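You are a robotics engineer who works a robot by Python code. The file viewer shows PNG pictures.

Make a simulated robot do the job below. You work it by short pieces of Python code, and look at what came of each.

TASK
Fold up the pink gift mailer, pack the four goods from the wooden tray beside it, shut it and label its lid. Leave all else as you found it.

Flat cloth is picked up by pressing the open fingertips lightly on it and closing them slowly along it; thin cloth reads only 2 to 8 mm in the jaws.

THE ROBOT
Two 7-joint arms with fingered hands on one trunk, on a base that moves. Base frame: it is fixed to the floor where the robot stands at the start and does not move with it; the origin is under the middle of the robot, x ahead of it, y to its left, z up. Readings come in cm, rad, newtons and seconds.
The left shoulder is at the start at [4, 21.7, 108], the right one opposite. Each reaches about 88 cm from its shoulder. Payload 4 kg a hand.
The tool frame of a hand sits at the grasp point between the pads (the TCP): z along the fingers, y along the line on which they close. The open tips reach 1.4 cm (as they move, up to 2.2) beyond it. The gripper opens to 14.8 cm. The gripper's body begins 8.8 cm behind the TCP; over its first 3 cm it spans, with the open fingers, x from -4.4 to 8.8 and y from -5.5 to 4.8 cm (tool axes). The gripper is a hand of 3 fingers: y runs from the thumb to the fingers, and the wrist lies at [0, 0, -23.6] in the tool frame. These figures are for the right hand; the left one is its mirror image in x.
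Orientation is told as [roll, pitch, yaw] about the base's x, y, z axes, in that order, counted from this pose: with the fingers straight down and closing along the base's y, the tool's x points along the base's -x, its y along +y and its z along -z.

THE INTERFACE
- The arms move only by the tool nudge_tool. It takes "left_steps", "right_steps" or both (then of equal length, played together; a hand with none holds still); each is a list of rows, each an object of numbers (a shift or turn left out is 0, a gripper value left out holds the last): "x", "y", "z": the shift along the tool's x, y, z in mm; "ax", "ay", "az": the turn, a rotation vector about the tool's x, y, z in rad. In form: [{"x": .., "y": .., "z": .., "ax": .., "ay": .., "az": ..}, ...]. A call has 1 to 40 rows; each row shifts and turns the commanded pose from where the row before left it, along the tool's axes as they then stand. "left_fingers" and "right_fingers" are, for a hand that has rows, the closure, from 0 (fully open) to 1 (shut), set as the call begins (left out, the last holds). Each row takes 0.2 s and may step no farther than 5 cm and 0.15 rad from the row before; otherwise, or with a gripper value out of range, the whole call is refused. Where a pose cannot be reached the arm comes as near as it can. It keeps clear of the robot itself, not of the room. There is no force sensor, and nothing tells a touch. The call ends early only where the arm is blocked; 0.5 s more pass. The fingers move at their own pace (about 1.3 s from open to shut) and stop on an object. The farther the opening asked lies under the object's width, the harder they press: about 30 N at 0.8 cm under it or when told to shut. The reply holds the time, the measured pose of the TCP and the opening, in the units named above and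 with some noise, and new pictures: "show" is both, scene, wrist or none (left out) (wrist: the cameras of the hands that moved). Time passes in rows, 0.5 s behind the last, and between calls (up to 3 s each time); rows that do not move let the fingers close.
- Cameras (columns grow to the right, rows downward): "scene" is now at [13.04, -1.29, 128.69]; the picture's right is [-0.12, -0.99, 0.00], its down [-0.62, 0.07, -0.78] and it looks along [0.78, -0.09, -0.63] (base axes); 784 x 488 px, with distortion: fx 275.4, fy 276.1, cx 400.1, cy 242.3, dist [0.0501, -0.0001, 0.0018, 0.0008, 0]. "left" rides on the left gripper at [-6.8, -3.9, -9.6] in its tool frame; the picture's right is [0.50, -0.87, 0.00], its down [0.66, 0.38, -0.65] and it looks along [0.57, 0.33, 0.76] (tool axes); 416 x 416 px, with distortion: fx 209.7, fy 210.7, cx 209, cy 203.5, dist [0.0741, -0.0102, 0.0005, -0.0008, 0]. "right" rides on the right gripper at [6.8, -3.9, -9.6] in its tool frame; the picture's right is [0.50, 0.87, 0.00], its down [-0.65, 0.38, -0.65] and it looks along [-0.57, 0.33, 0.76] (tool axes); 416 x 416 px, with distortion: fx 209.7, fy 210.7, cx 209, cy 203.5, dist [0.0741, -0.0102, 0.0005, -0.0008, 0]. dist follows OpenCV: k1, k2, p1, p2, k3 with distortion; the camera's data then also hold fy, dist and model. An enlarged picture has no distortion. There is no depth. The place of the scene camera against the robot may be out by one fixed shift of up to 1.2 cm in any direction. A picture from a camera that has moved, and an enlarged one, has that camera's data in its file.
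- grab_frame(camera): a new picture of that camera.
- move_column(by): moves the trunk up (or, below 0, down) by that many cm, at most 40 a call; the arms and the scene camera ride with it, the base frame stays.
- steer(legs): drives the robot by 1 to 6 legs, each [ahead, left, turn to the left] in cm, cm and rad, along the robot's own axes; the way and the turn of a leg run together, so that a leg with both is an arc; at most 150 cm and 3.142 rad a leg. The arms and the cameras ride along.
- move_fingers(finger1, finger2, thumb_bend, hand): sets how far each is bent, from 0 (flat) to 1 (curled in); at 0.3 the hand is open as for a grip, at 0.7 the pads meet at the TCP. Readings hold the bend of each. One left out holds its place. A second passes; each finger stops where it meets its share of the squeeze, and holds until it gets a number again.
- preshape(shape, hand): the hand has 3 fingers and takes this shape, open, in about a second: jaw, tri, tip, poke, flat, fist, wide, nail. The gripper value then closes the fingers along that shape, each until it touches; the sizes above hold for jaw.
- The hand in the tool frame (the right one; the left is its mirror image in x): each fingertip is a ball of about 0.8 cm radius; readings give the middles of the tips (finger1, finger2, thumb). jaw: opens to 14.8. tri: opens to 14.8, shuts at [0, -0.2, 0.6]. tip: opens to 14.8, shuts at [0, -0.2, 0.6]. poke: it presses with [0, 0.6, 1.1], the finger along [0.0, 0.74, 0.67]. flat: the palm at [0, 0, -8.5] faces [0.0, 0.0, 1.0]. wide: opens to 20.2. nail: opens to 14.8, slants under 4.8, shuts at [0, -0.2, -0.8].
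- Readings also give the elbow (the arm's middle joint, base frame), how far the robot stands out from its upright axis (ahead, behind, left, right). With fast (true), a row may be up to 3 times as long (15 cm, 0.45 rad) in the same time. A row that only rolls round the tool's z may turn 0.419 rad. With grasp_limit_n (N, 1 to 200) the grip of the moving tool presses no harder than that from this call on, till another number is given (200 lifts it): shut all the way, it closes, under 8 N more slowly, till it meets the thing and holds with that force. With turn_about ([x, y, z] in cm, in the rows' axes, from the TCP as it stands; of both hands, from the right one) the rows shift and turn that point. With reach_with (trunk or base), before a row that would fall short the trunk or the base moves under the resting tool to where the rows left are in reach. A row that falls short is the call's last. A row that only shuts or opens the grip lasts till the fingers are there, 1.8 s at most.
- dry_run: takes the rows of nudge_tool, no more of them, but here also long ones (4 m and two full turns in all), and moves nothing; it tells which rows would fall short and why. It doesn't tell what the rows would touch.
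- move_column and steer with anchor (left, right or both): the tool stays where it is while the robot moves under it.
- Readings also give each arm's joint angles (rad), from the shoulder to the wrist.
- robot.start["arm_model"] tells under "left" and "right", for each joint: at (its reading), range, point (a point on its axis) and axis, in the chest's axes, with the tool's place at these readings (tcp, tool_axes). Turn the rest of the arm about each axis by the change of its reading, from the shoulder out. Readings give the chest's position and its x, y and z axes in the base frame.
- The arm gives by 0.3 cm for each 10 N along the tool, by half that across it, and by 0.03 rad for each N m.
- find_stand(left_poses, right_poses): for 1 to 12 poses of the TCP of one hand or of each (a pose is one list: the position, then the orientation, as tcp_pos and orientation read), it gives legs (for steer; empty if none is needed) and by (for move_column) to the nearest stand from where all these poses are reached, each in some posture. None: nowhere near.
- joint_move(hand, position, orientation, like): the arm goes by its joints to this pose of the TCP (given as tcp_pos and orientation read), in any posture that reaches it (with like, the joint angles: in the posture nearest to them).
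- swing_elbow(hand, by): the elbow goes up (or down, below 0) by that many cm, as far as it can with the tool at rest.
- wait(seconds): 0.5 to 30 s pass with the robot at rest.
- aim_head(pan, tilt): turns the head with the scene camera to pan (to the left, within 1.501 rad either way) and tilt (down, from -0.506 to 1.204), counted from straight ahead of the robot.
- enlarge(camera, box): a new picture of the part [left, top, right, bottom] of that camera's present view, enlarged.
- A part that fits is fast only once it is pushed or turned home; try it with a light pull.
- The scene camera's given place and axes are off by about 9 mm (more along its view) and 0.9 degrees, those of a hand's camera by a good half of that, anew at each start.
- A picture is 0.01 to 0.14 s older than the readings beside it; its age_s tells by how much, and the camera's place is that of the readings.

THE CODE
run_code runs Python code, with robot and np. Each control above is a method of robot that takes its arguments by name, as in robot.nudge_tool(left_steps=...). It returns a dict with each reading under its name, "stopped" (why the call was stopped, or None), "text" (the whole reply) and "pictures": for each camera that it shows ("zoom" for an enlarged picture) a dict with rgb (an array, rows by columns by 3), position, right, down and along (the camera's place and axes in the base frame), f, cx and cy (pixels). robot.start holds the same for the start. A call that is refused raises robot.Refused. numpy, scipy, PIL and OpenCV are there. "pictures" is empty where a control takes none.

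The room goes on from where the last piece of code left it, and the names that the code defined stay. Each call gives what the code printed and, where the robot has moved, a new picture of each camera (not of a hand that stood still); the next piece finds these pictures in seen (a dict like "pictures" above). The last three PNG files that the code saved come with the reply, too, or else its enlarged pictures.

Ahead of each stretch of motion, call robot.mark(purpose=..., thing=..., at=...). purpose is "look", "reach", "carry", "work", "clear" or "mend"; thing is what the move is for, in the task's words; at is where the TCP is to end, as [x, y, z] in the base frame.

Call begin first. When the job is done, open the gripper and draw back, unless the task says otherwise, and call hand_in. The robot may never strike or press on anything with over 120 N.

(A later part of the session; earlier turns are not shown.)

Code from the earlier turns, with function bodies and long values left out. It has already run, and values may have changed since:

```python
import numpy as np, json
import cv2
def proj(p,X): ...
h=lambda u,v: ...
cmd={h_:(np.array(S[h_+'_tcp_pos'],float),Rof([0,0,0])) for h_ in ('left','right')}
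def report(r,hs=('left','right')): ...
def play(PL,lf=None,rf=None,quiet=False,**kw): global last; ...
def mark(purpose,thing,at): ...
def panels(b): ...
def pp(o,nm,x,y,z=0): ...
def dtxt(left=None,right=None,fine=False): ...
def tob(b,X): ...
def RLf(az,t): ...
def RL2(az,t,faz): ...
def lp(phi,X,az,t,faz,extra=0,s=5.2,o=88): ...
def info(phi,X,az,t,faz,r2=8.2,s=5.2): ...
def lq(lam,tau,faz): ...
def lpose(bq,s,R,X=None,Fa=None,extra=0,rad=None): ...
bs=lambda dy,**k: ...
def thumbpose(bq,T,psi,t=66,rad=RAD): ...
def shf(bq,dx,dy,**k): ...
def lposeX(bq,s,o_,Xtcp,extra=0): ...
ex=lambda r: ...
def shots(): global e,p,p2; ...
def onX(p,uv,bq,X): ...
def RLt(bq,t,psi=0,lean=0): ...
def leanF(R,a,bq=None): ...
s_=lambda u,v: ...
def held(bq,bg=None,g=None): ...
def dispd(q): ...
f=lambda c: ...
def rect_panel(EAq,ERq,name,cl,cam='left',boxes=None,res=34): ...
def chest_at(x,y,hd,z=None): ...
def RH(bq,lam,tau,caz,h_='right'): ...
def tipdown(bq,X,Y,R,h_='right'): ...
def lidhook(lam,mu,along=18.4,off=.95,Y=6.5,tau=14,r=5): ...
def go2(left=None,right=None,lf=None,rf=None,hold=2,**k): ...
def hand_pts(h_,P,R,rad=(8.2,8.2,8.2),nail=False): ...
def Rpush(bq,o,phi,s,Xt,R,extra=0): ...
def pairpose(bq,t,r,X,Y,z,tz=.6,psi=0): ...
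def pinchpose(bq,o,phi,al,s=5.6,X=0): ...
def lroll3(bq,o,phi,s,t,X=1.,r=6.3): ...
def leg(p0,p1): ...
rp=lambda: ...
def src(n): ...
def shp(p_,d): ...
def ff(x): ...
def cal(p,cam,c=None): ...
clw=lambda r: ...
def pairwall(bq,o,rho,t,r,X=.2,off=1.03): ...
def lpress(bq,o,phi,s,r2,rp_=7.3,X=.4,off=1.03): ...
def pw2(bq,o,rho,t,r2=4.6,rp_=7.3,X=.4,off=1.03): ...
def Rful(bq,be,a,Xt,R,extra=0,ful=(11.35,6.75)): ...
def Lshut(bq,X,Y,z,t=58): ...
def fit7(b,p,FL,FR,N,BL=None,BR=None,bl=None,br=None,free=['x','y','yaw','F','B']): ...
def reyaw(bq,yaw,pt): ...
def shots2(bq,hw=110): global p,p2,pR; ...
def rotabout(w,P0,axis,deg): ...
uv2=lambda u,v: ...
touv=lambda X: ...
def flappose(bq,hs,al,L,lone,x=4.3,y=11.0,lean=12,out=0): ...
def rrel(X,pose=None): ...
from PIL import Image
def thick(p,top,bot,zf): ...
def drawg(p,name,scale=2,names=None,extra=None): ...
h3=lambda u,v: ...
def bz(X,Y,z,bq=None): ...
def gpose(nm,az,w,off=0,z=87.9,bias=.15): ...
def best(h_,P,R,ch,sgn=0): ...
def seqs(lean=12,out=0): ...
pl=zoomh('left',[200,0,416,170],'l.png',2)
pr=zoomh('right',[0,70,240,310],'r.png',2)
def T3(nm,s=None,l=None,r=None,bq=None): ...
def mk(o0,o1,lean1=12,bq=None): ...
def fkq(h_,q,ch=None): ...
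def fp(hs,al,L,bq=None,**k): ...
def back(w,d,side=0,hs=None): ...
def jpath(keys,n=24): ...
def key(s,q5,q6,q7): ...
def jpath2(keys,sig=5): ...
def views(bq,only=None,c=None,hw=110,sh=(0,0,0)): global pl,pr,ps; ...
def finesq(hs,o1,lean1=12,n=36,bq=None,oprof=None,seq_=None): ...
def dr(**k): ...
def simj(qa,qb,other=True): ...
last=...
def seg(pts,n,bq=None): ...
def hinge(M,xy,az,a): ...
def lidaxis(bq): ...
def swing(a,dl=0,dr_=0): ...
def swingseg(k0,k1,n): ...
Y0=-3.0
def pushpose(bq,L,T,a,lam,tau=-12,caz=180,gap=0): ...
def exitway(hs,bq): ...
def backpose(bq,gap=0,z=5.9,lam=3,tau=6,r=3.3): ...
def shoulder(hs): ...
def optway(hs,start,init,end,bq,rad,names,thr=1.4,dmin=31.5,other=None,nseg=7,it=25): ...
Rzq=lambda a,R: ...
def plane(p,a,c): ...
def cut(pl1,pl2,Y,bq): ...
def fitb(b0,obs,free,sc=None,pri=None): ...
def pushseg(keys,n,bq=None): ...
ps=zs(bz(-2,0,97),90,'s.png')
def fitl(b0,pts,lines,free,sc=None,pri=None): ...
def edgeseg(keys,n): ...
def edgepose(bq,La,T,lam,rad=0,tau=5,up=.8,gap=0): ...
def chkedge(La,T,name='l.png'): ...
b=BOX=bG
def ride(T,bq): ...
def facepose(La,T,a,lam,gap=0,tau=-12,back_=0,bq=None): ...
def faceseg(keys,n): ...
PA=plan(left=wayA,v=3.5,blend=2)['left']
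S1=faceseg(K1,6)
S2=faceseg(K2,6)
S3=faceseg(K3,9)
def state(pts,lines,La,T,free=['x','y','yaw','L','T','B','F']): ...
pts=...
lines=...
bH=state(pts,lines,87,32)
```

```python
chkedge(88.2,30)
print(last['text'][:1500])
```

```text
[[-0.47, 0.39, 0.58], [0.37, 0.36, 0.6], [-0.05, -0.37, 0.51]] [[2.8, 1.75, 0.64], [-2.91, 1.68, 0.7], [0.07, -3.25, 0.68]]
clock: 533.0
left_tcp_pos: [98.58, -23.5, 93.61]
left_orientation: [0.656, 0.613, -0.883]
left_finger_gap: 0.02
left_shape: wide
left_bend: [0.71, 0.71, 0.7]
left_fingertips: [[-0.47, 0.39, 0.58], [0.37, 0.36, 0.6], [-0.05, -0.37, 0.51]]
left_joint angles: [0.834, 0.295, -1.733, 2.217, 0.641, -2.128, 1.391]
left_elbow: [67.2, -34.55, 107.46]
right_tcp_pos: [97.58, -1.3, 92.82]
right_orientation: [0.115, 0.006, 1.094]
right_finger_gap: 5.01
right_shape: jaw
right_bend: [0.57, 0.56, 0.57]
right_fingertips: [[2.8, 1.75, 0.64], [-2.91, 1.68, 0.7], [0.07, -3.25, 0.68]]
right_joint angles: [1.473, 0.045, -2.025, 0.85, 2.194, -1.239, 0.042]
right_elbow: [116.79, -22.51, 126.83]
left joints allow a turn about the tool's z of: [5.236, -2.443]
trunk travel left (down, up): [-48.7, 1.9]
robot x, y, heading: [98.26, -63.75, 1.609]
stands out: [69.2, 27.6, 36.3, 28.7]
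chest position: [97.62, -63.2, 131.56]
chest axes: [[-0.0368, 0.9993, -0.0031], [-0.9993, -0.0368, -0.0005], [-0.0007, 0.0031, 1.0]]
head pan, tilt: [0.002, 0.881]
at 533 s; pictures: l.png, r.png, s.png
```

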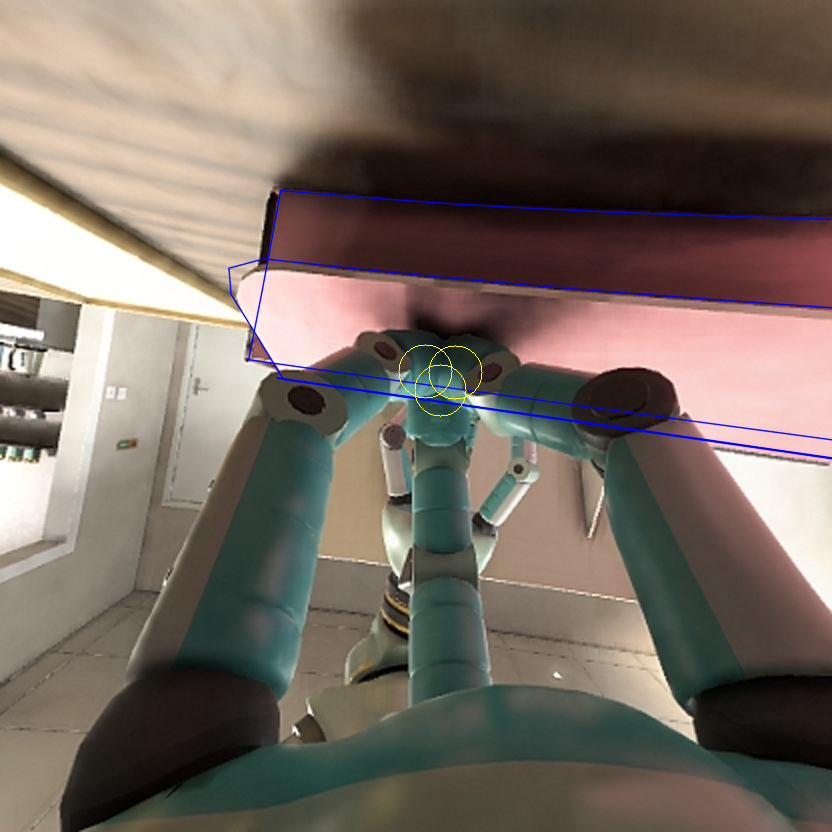

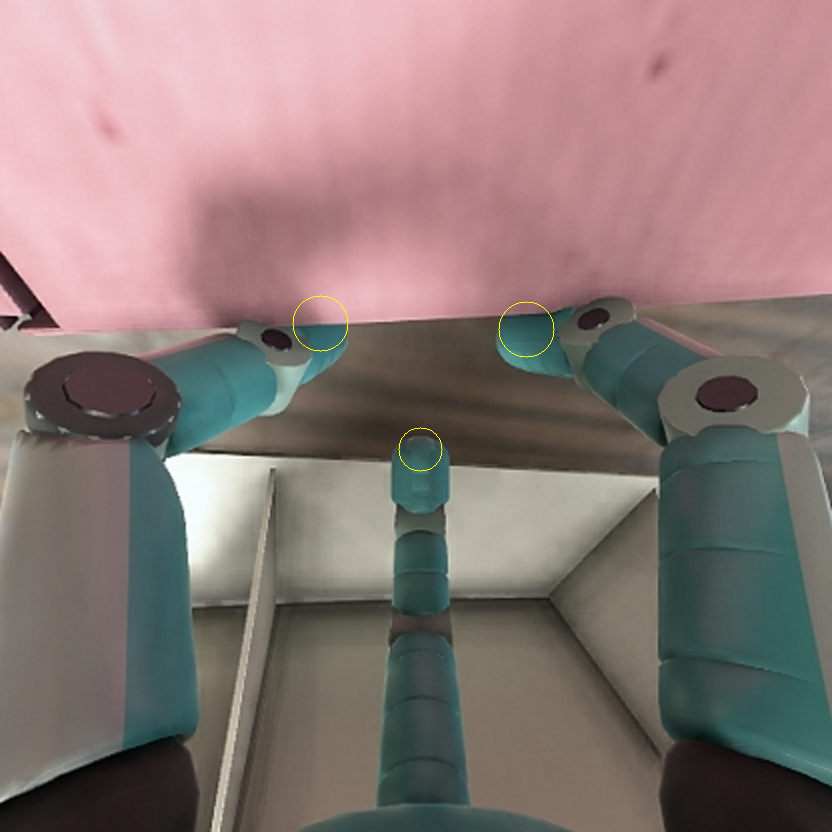

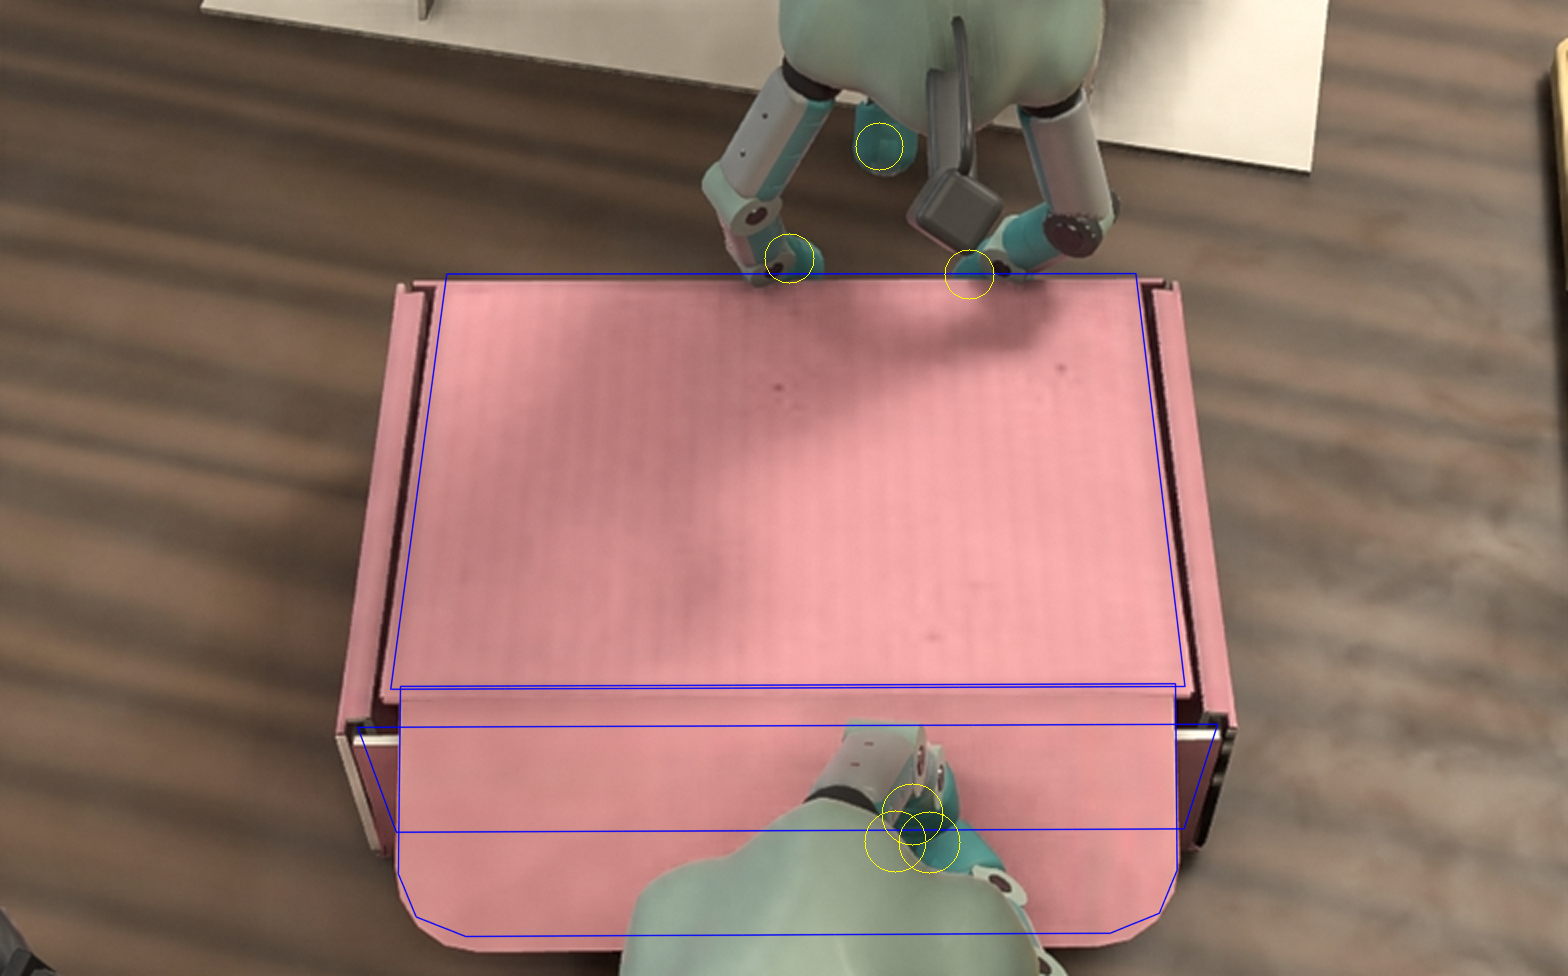

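```python
mark('work','tuck flap of the mailer lid',S3[-1][0])
r=play({'left':S3[:4]})
report(r,['right'])
chkedge(83,58)
```

```text
left tcp [ 98.62 -22.45  93.62] err [ 0.063 -0.436  0.235] rot [-0.002 -0.005 -0.003] gap 0.02 bend [0.71, 0.71, 0.7]
   tips [[99.29, -22.16, 93.21], [98.84, -21.7, 93.75], [98.43, -22.1, 93.13]] q [0.813, 0.284, -1.822, 2.159, 0.414, -2.119, 1.398]
right tcp [97.51 -1.24 93.01] err [-0.233 -0.026  0.299] rot [0.002 0.    0.001] gap 5.05 bend [0.57, 0.56, 0.56]
   tips [[94.61, -2.9, 92.59], [97.29, 2.15, 92.5], [100.25, -2.66, 92.21]] q [1.475, 0.045, -2.023, 0.846, 2.197, -1.241, 0.04]
[[-0.47, 0.39, 0.58], [0.37, 0.36, 0.6], [-0.05, -0.37, 0.51]] [[2.8, 1.75, 0.64], [-2.91, 1.68, 0.7], [0.0, -3.16, 0.43]]
at 534 s; pictures: scene, left, l.png, r.png, s.png
```

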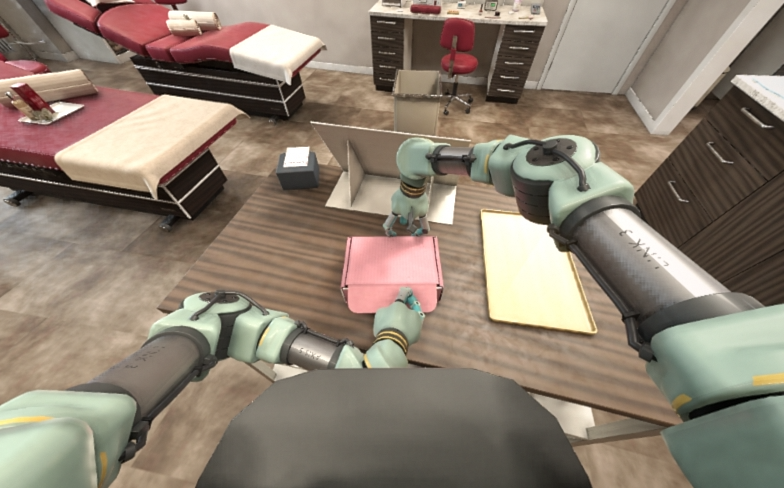

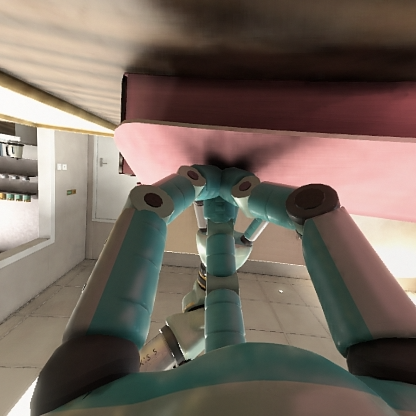

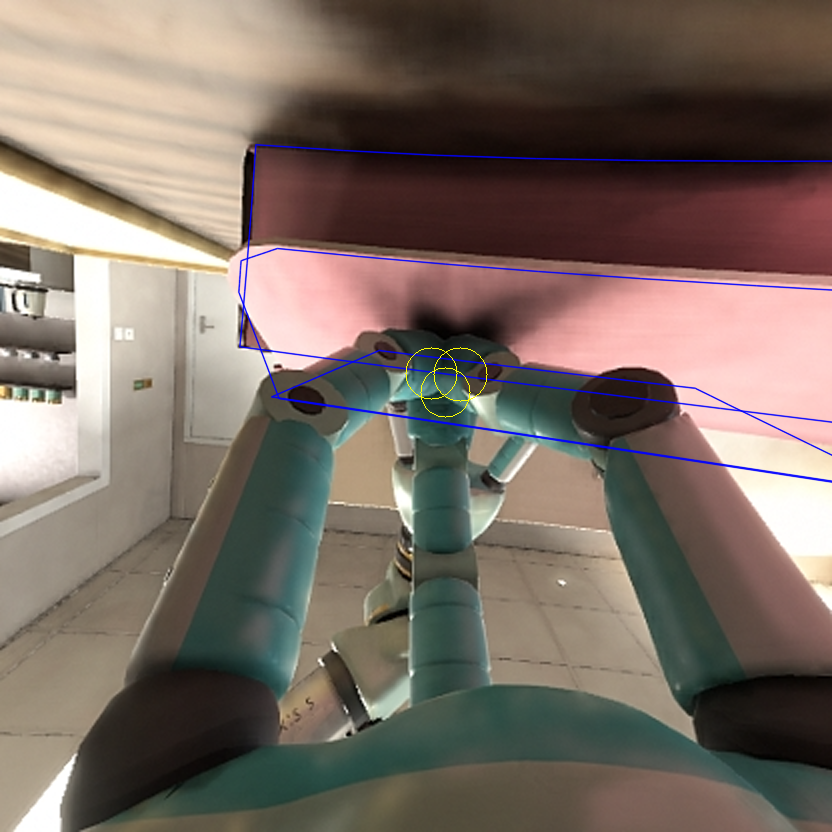

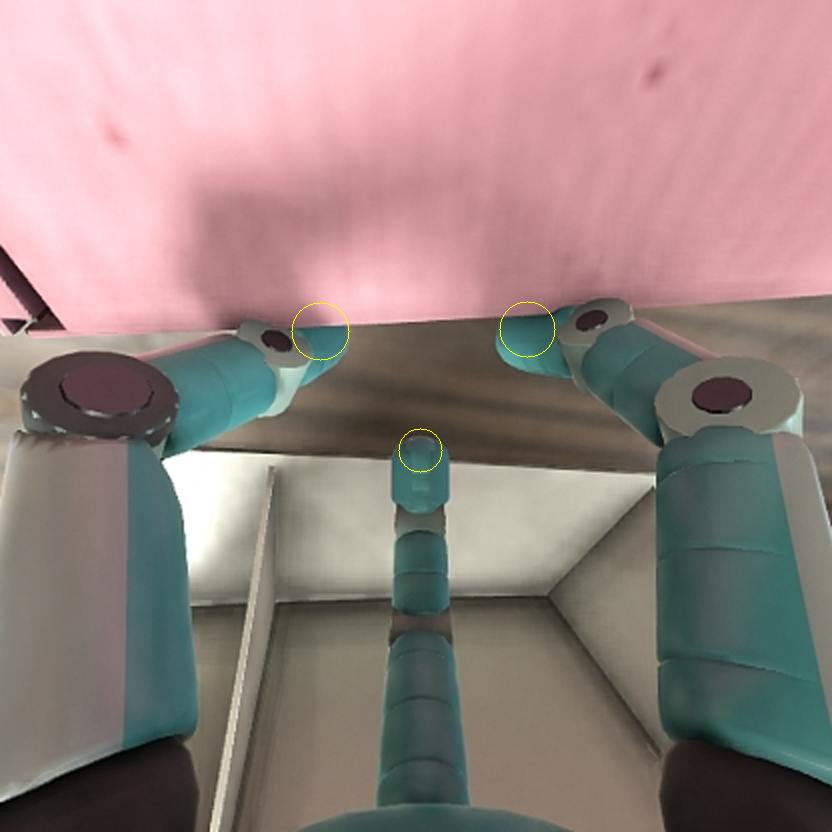

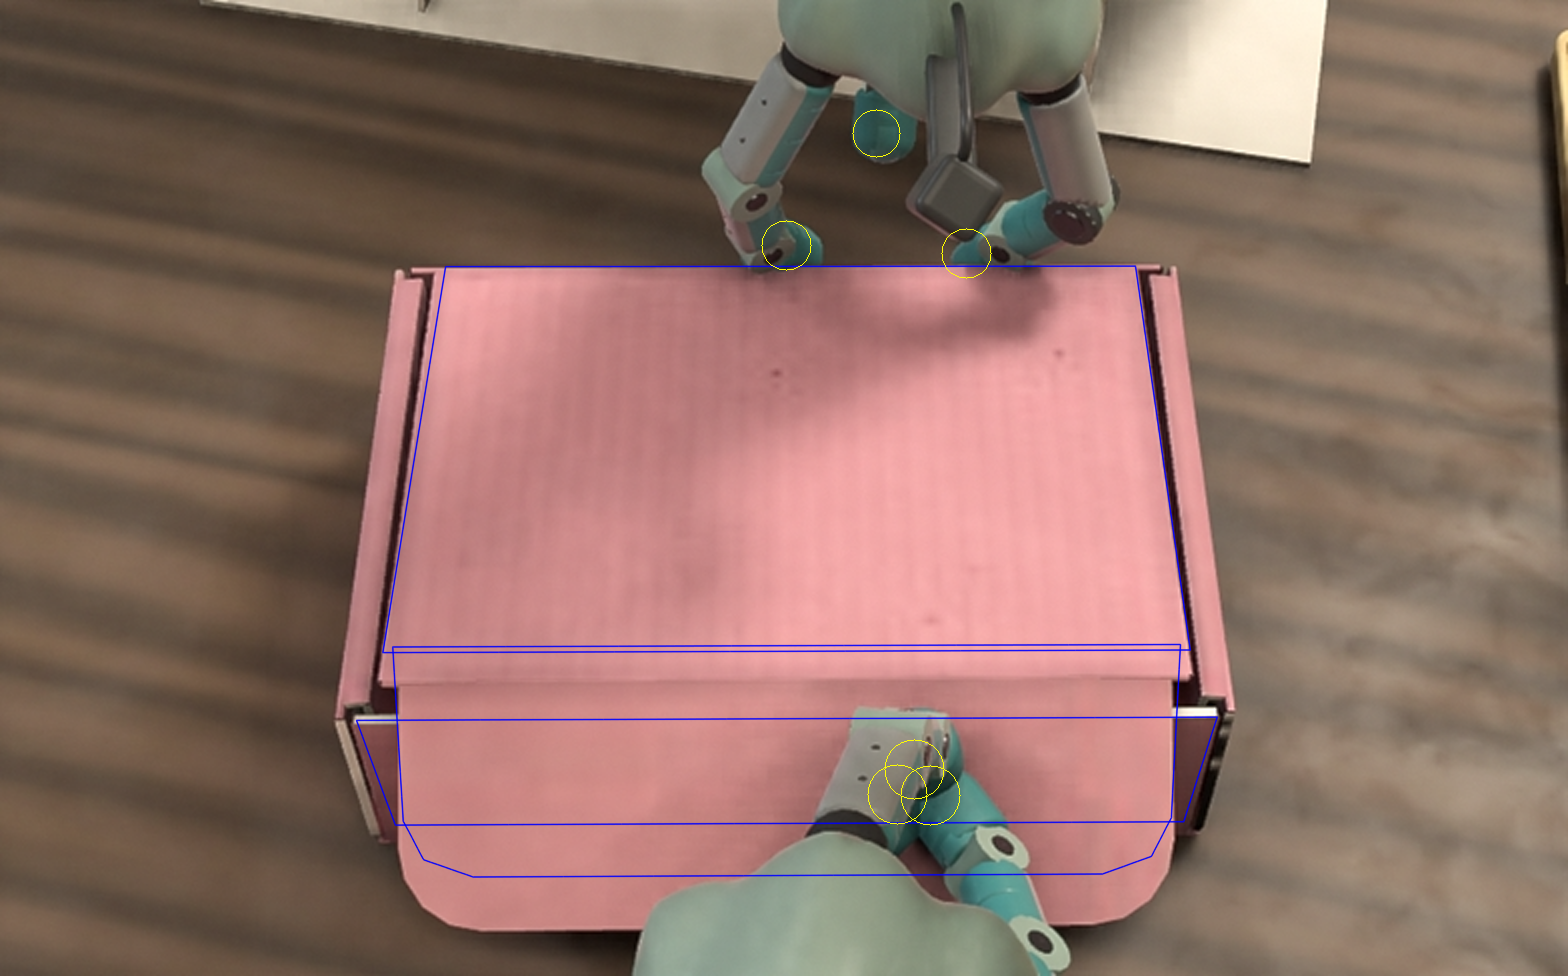

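```python
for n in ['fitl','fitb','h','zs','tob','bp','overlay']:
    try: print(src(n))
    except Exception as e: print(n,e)
print(bH)
o=panels(b);print({k:(v[1] if len(v)>1 else None) for k,v in o.items() if k in('lid','tuck','F')})
```

```text
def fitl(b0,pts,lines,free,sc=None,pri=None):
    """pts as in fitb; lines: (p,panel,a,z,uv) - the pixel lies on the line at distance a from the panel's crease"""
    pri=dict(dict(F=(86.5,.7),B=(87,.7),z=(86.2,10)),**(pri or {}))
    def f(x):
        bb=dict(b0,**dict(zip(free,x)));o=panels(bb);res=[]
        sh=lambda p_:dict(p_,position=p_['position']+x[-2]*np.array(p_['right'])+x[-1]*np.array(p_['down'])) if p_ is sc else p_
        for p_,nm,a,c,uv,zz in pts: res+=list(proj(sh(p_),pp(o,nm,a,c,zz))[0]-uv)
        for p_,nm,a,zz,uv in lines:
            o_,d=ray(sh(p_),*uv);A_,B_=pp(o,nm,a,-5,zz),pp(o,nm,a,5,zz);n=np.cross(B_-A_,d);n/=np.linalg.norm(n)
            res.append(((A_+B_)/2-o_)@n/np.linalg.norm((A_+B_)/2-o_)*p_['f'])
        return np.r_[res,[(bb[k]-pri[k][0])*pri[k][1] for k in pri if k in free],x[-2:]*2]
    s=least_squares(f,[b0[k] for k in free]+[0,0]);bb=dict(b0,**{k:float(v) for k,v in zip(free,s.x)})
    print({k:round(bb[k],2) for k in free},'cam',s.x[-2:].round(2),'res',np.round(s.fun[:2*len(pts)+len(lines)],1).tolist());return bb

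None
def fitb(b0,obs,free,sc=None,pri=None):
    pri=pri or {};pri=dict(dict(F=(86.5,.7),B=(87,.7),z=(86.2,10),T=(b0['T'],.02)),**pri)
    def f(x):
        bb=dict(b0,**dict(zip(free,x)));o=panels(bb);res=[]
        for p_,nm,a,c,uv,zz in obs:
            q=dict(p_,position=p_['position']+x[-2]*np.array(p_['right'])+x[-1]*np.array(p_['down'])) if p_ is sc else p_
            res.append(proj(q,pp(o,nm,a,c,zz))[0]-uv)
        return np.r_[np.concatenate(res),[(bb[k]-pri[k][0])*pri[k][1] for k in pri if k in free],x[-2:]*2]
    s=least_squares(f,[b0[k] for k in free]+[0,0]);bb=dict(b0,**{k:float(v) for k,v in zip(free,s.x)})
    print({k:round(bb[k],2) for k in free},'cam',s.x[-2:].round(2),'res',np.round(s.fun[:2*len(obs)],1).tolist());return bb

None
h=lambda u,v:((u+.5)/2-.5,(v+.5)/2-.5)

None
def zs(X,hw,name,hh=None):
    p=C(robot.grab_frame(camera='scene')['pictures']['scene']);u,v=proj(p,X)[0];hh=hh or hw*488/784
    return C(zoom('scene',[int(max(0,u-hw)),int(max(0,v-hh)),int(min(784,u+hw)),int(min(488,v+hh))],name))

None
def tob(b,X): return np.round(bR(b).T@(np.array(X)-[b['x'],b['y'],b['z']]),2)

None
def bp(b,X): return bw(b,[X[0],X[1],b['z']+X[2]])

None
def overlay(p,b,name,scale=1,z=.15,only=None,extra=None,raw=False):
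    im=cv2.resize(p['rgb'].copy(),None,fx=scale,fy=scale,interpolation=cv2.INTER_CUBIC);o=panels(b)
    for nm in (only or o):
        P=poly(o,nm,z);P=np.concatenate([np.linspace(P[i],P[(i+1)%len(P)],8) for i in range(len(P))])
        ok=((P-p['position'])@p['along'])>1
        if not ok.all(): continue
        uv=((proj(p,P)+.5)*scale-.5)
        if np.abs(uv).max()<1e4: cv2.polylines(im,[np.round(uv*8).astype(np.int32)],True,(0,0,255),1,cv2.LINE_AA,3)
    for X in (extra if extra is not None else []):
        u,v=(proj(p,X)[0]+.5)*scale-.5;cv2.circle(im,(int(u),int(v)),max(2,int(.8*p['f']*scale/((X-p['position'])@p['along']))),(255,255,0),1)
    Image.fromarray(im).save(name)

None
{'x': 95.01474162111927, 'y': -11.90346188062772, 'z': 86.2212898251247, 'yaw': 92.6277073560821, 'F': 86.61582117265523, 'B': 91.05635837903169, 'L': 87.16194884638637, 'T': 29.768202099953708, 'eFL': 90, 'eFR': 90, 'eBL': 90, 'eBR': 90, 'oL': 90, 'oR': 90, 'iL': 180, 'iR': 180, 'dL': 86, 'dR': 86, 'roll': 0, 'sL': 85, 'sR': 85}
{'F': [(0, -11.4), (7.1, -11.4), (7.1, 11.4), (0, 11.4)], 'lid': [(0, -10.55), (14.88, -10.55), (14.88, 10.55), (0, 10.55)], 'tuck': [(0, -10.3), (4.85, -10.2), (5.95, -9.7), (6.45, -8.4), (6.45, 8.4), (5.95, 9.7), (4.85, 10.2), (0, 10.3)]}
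at 534 s; pictures: none, as the robot has not moved
```

```python
o=panels(dict(b,L=87,T=40))
for nm,a,c in [('lid',0,10.55),('lid',14.88,10.55),('F',7.1,11.4),('F',0,11.4),('tuck',6.45,8.4)]:
    print(nm,a,c,(proj(ps,pp(o,nm,a,c))[0]*2).round(0),(proj(pl,pp(o,nm,a,c))[0]*2).round(0),(proj(pl,pp(o,nm,a,-c))[0]*2).round(0))
im=cv2.resize(pl['rgb'],None,fx=3,fy=3,interpolation=cv2.INTER_CUBIC);Image.fromarray(im).save('l3.png')
```

```text
lid 0 10.55 [444. 262.] [693. 389.] [378. 352.]
lid 14.88 10.55 [387. 676.] [923. 457.] [271. 369.]
F 7.1 11.4 [1217.  721.] [236. 345.] [1013.  443.]
F 0 11.4 [1183.  826.] [252. 141.] [1090.  157.]
tuck 6.45 8.4 [468. 921.] [1133.  288.] [251. 232.]
at 534 s; pictures: l3.png
```

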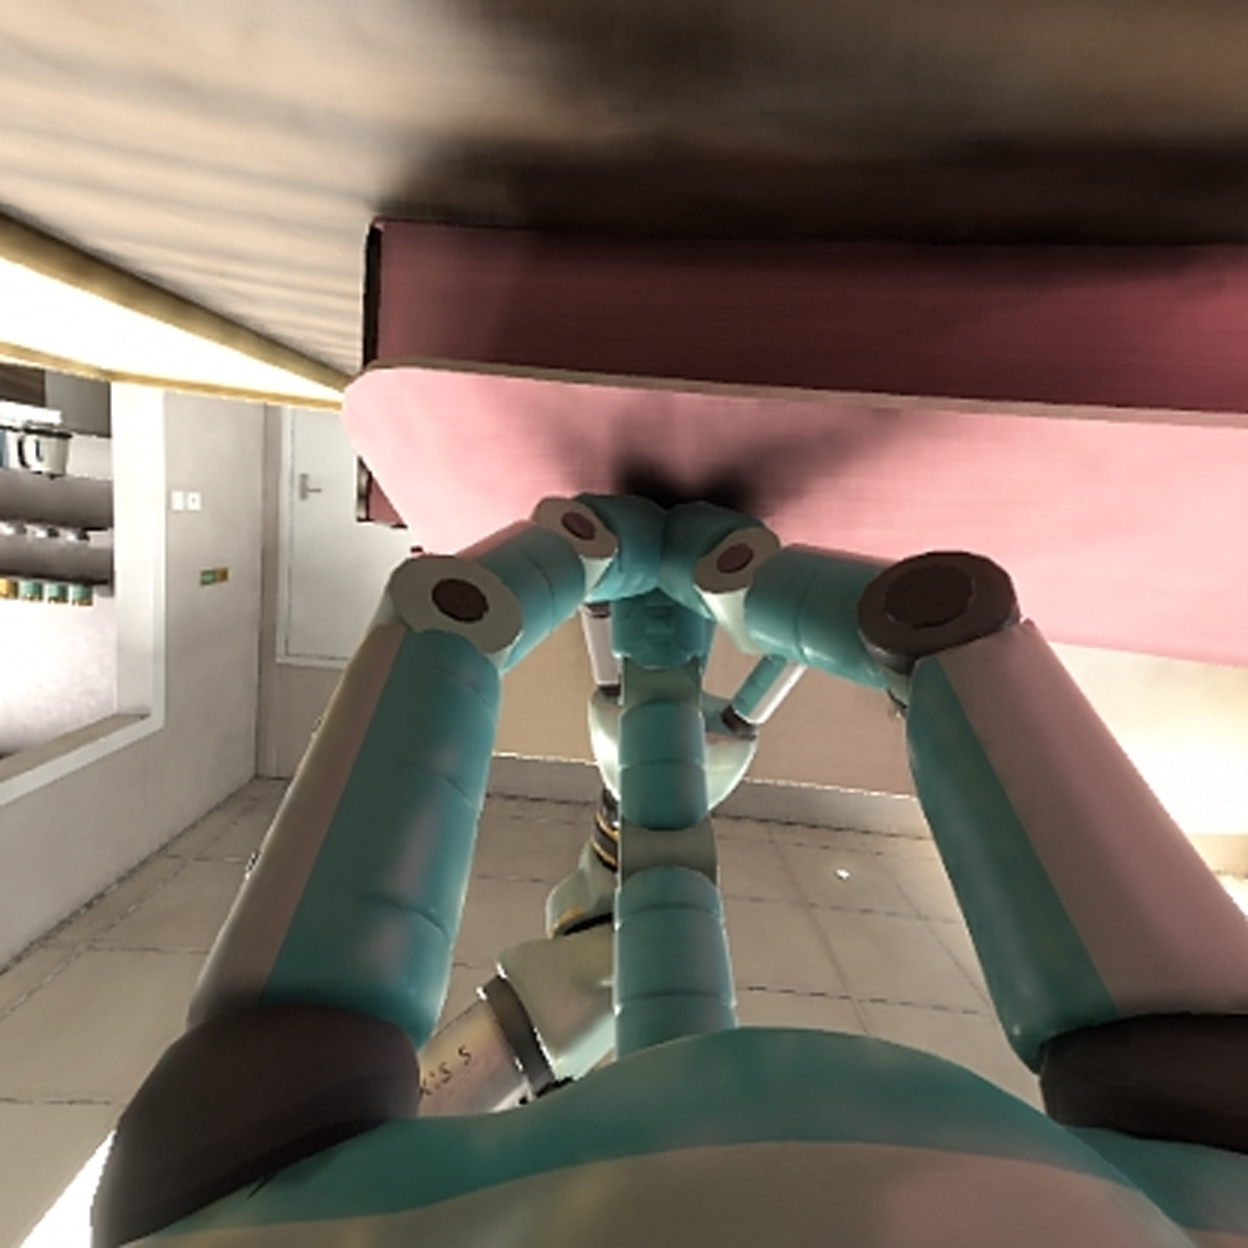

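```python
pts=[(ps,'lid',0,10.55,h(437,268),-.15),(ps,'lid',0,-10.55,h(1143,266),-.15),(ps,'lid',14.88,10.55,h(379,684),-.15),(ps,'lid',14.88,-10.55,h(1190,680),-.15),
(ps,'F',7.1,11.4,h(1217,712),0),(ps,'F',7.1,-11.4,h(356,722),0),(pl,'F',0,11.4,h3(382,220),-.15),(pl,'F',7.1,11.4,h3(368,521),-.15)]
lines=[(ps,'tuck',6.45,-.15,h(520,931)),(ps,'tuck',6.45,-.15,h(1060,930)),(pl,'tuck',6.45,-.15,h3(450,372)),(pl,'tuck',6.45,-.15,h3(1200,425)),(pl,'tuck',0,-.15,h3(1200,661)),(pl,'F',0,-.15,h3(1100,243))]
bI=state(pts,lines,87,38)
print(ride(bI['T'],bI))
```

```text
{'x': 95.02, 'y': -11.74, 'yaw': 92.55, 'L': 84.75, 'T': 38.03, 'B': 93.07, 'F': 86.5} cam [-0.08 -0.16] res [2.6, -0.3, -4.2, -0.2, 3.7, -0.3, -2.1, -0.6, -0.7, 1.0, 0.4, -1.4, 1.1, -1.9, -0.9, -0.4, 1.6, 0.1, 0.4, -0.0, -2.0, -1.1]
La 87.8 tcp in tuck [ 2.93 -3.12 -1.55] cmd [ 2.71 -3.08 -1.1 ]
[[7.5, 0.12, 7.29], [-7.37, 0.09, 7.86], [-12.6, 0.07, 4.08], [-7.91, 0.08, 7.09]]
(88.18479685077737, np.float64(0.9515083358826038))
at 534 s; pictures: none, as the robot has not moved
```

```python
for T in [38,50,60,65,70,75,80,85]:
    try: print(T,np.round(ride(T,bI),2))
    except Exception as e: print(T,e)
def fseg(keys,n,bq):
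    keys=np.array(keys,float);k=np.arange(len(keys));out=[]
    for x in np.linspace(0,len(keys)-1,n+1)[1:]:
        v=[np.interp(x,k,keys[:,j]) for j in range(keys.shape[1])];out.append(facepose(*v[:4],gap=v[4],back_=v[5],bq=bq))
    return out
K4=[(87.8,38,2.71,58,-.62,0),(87.1,48,3.35,58,-.65,.03),(86,58,3.95,58,-.7,.06),(84.5,68,4.25,58,-.72,.1)]
S4=fseg(K4,5,bI)
print(tob(b,cmd['left'][0]));[print(tob(b,p)) for p,R in S4]
print(dtxt(left=S4))
```

```text
38 [88.19  0.95]
50 [87.1   1.18]
60 [85.76  1.49]
65 [84.81  1.71]
70 [83.58  2.02]
75 [81.91  2.44]
80 [79.62  3.03]
85 [76.42  3.86]
[-10.21  -3.     7.16]
[-10.38  -2.92   6.74]
[-10.46  -2.92   6.29]
[-10.45  -2.92   5.87]
[-10.3   -2.92   5.6 ]
[-10.06  -2.92   5.41]
every row is in reach
at 534 s; pictures: scene
```

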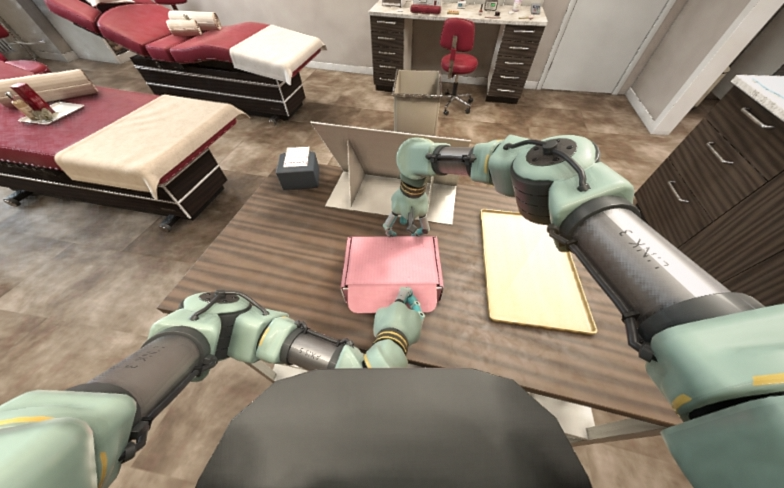

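```python
mark('work','tuck flap of the mailer lid',S4[-1][0])
r=play({'left':S4})
report(r,['right'])
def chk2(La,T,bq):
    views(dict(bq,L=La+90-bq['B'],T=T),['lid','tuck','F'],c=bz(-2,0,95),hw=90)
chk2(84.5,66,bI)
```

```text
left tcp [ 98.54 -22.37  92.15] err [ 0.068 -0.504  0.521] rot [ 0.014 -0.004 -0.006] gap 0.02 bend [0.71, 0.71, 0.7]
   tips [[99.21, -22.07, 91.74], [98.83, -21.57, 92.33], [98.35, -22.02, 91.66]] q [0.824, 0.284, -1.869, 2.115, 0.365, -2.073, 1.428]
right tcp [97.56 -1.45 92.9 ] err [-0.183 -0.236  0.189] rot [ 0.    -0.001  0.001] gap 5.13 bend [0.56, 0.56, 0.56]
   tips [[94.74, -3.22, 92.46], [97.34, 1.94, 92.38], [100.55, -3.1, 91.93]] q [1.475, 0.045, -2.025, 0.845, 2.199, -1.243, 0.042]
at 536 s; pictures: scene, left, l.png, r.png, s.png
```

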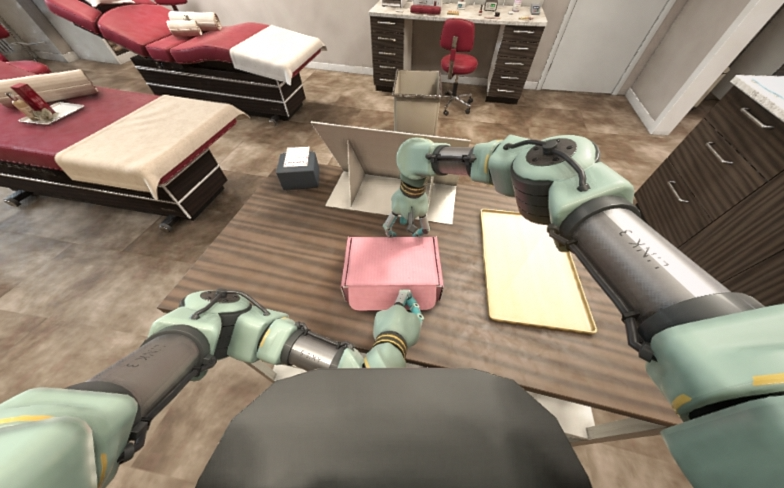

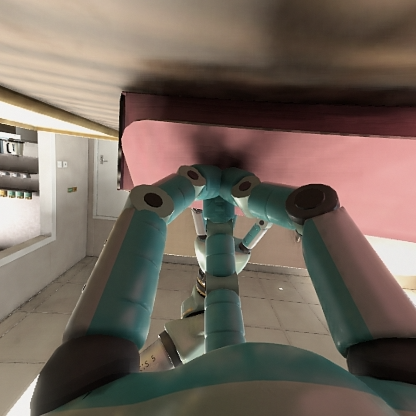

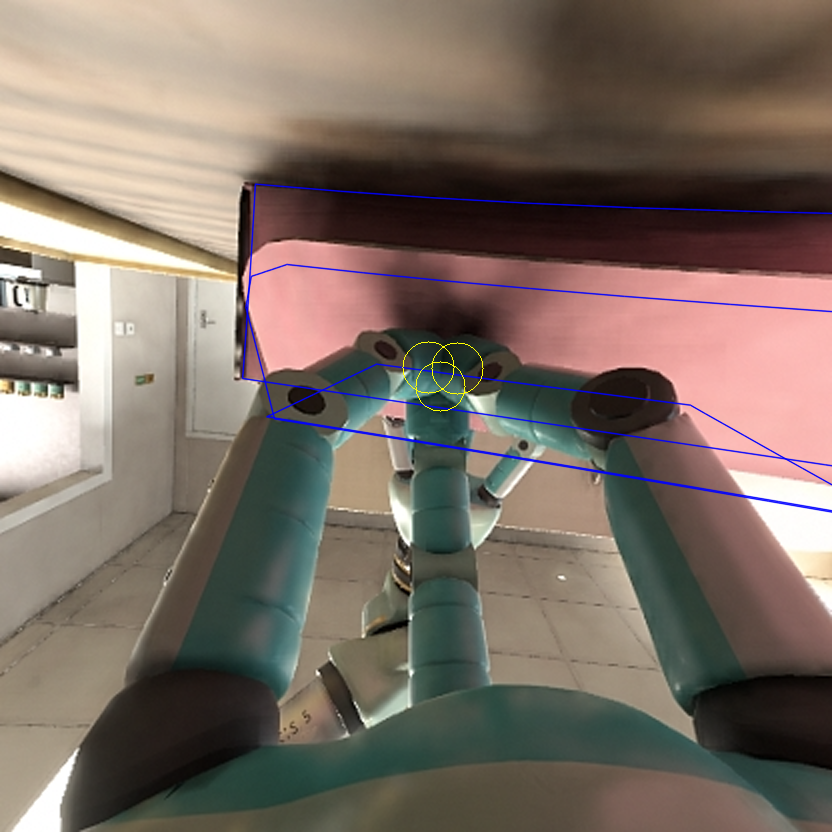

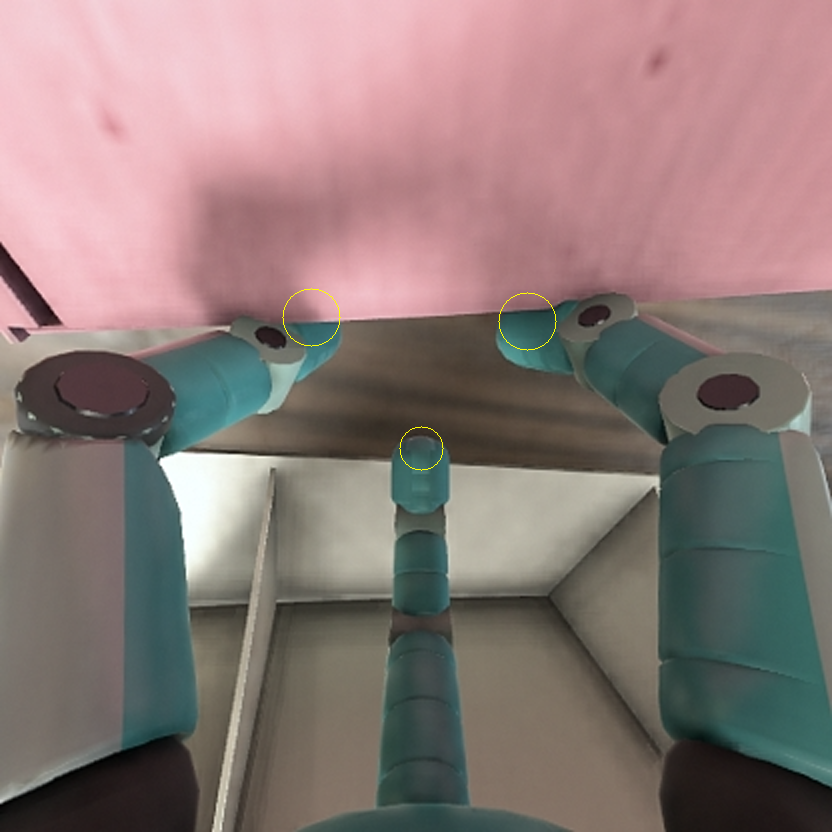

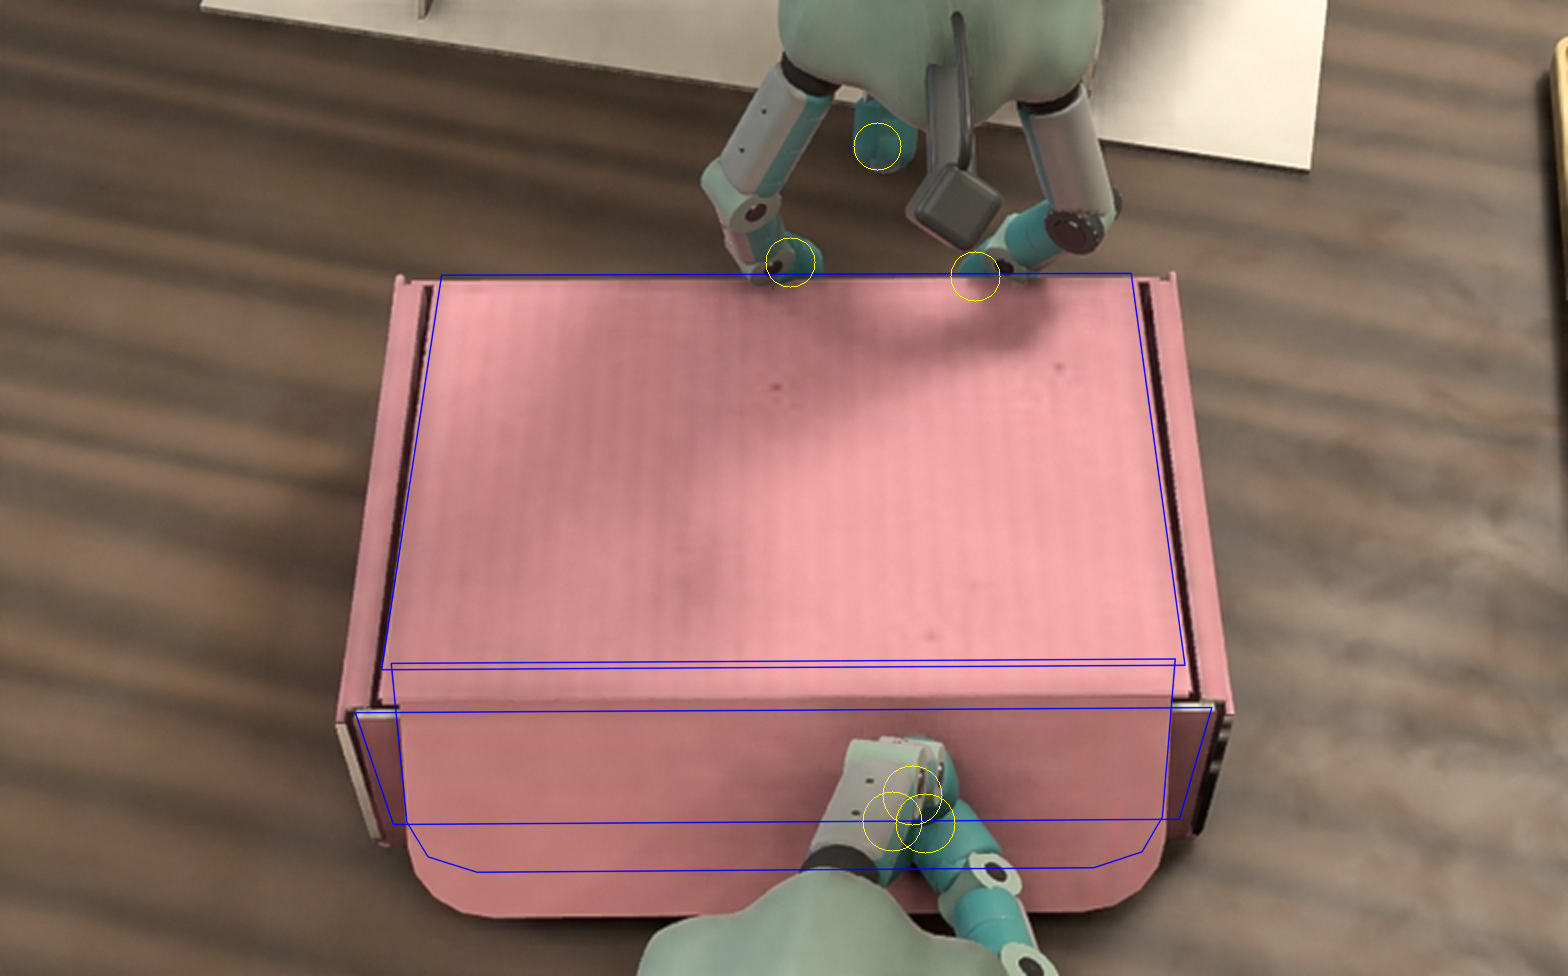

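```python
pts=[(ps,'lid',0,10.55,h(435,281),-.15),(ps,'lid',0,-10.55,h(1140,279),-.15),(ps,'lid',14.88,10.55,h(380,699),-.15),(ps,'lid',14.88,-10.55,h(1190,694),-.15),
(ps,'F',7.1,11.4,h(1215,706),0),(ps,'F',7.1,-11.4,h(357,715),0),(pl,'F',0,11.4,h(251,183),-.15),(pl,'F',7.1,11.4,h(244,379),-.15)]
lines=[(ps,'tuck',6.45,-.15,h(520,918)),(ps,'tuck',6.45,-.15,h(1060,912)),(pl,'tuck',6.45,-.15,h(310,241)),(pl,'tuck',6.45,-.15,h(800,273)),(pl,'tuck',0,-.15,h(800,478)),(pl,'F',0,-.15,h(750,210))]
bJ=fitl(dict(bI,T=55),pts,lines,['x','y','yaw','L','T','B','F'],ps,pri=dict(B=(92,.2),F=(88,.2)))
def st2(bq):
    o=panels(bq);M=o['tuck'][0]
    print('La',round(bq['L']+bq['B']-90,1),'T',round(bq['T'],1),'tcp in tuck',(M[:3,:3].T@(np.array(last['left_tcp_pos'])-M[:3,3])).round(2),'cmd',(M[:3,:3].T@(cmd['left'][0]-M[:3,3])).round(2))
    print([tob(b,pp(o,*a)).round(2).tolist() for a in [('lid',0,0,0),('lid',14.88,0,0),('tuck',6.45,0,0),('F',7.1,0,0)]],tob(b,last['left_tcp_pos']),tob(b,cmd['left'][0]))
st2(bJ)
```

```text
{'x': 94.96, 'y': -11.68, 'yaw': 92.67, 'L': 82.03, 'T': 59.27, 'B': 96.05, 'F': 88.15} cam [-0.11 -0.12] res [2.7, -0.1, -3.2, -0.6, 2.8, 0.2, -2.2, -0.4, -0.8, 0.5, 0.5, -0.7, 0.7, -1.0, -0.6, -0.5, 0.3, 0.7, 1.4, -0.1, -3.0, -0.8]
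La 88.1 T 59.3 tcp in tuck [ 3.1  -3.08 -1.45] cmd [ 3.26 -3.03 -0.74]
[[7.18, 0.19, 7.26], [-7.69, 0.12, 7.76], [-11.17, 0.11, 2.32], [-7.64, 0.12, 7.1]] [-10.56  -2.97   5.93] [-10.06  -2.92   5.41]
at 536 s; pictures: none, as the robot has not moved
```

```python
def liftpose(La,T,a,lam,back_,ov,off=1.5,bq=None):
    bq=bq or bI
    P,R=facepose(La,T,a,lam,gap=off-1.72,back_=back_,bq=bq)
    o=panels(dict(bq,L=La+90-bq['B'],T=T));Hh=pp(o,'lid',0,Y0,0);c=pp(o,'tuck',a,Y0,0);d=(Hh-c)/np.linalg.norm(Hh-c)
    return (P+d*ov,R)
def lseg(keys,n,**kw):
    keys=np.array(keys,float);k=np.arange(len(keys));out=[]
    for x in np.linspace(0,len(keys)-1,n+1)[1:]:
        out.append(liftpose(*[np.interp(x,k,keys[:,j]) for j in range(keys.shape[1])],**kw))
    return out
K5=[(86,62,3.15,59,-.15,.8),(83,68,3.15,61,.1,.85),(77,78,3.15,64,.25,.85),(69,90,3.15,67,.25,.85),(60,104,3.15,70,.25,.85)]
S5=[liftpose(*K5[0])]+lseg(K5,10)
print(tob(b,cmd['left'][0]));[print(tob(b,p)) for p,R in S5]
print(dtxt(left=S5));print(dr(left=[S5[-1]]))
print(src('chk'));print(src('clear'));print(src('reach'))
```

```text
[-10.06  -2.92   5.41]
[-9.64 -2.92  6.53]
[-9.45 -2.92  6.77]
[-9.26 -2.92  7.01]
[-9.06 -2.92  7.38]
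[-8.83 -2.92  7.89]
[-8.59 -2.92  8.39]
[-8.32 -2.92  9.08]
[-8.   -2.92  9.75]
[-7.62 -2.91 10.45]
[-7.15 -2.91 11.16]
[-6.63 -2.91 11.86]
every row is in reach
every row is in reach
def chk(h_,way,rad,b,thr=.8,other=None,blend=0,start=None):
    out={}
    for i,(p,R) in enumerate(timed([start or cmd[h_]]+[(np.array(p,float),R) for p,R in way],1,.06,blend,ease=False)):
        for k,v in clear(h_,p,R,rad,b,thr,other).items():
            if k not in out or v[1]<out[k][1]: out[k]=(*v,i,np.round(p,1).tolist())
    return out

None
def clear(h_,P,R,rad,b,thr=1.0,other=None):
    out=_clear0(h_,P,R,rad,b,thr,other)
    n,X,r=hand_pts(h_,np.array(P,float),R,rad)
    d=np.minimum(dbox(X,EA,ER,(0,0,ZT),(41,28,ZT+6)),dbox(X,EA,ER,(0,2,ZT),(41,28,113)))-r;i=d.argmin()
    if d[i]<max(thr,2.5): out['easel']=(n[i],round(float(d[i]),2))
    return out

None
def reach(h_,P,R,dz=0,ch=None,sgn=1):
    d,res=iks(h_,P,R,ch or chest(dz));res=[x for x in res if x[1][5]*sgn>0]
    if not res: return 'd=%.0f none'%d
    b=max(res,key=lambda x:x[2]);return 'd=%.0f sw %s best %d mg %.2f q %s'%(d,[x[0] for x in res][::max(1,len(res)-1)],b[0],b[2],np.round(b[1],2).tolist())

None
at 536 s; pictures: scene
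```

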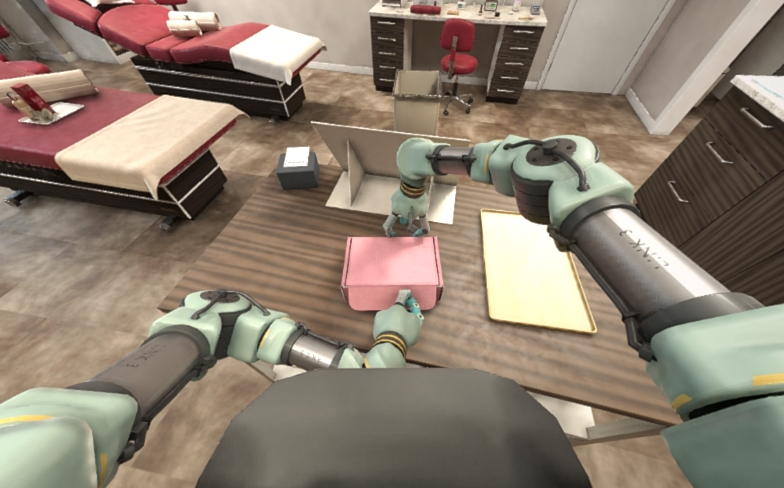

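```python
K5=[(85.7,61,3.25,59,-1.0,0),(83.6,70,3.25,62,-1.05,.15),(81,77,3.2,64,-1.08,.25),(75.5,85,3.15,66,-1.08,.25),(68,95,3.15,68,-1.08,.25),(60,104,3.15,70,-1.08,.25)]
S5=[facepose(*K5[0][:4],gap=K5[0][4],back_=K5[0][5],bq=bI)]+fseg(K5,10,bI)
print(tob(b,cmd['left'][0]));[print(tob(b,p)) for p,R in S5]
mark('work','tuck flap of the mailer lid',S5[-1][0])
r=play({'left':S5[:7]})
report(r,['right'])
chk2(75.5,85,bI)
```

```text
[-10.06  -2.92   5.41]
[-9.72 -2.92  6.08]
[-9.46 -2.92  6.2 ]
[-9.18 -2.92  6.34]
[-8.96 -2.92  6.61]
[-8.74 -2.92  6.89]
[-8.54 -2.92  7.58]
[-8.31 -2.92  8.26]
[-7.97 -2.92  9.16]
[-7.58 -2.91 10.04]
[-7.13 -2.91 10.97]
[-6.62 -2.91 11.88]
left tcp [ 98.29 -20.45  94.6 ] err [-0.104 -0.333  0.119] rot [-0.001 -0.005  0.   ] gap 0.02 bend [0.71, 0.71, 0.7]
   tips [[99.06, -20.13, 94.16], [98.58, -19.68, 94.86], [98.09, -20.04, 94.16]] q [0.845, 0.279, -1.892, 2.1, 0.276, -2.114, 1.436]
right tcp [97.46 -0.96 93.  ] err [-0.283  0.254  0.289] rot [ 0.001 -0.     0.002] gap 5.01 bend [0.57, 0.56, 0.56]
   tips [[94.68, -2.68, 92.53], [97.24, 2.43, 92.48], [100.29, -2.4, 92.0]] q [1.477, 0.045, -2.023, 0.846, 2.196, -1.241, 0.042]
at 537 s; pictures: scene, right, left, l.png, r.png, s.png
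```

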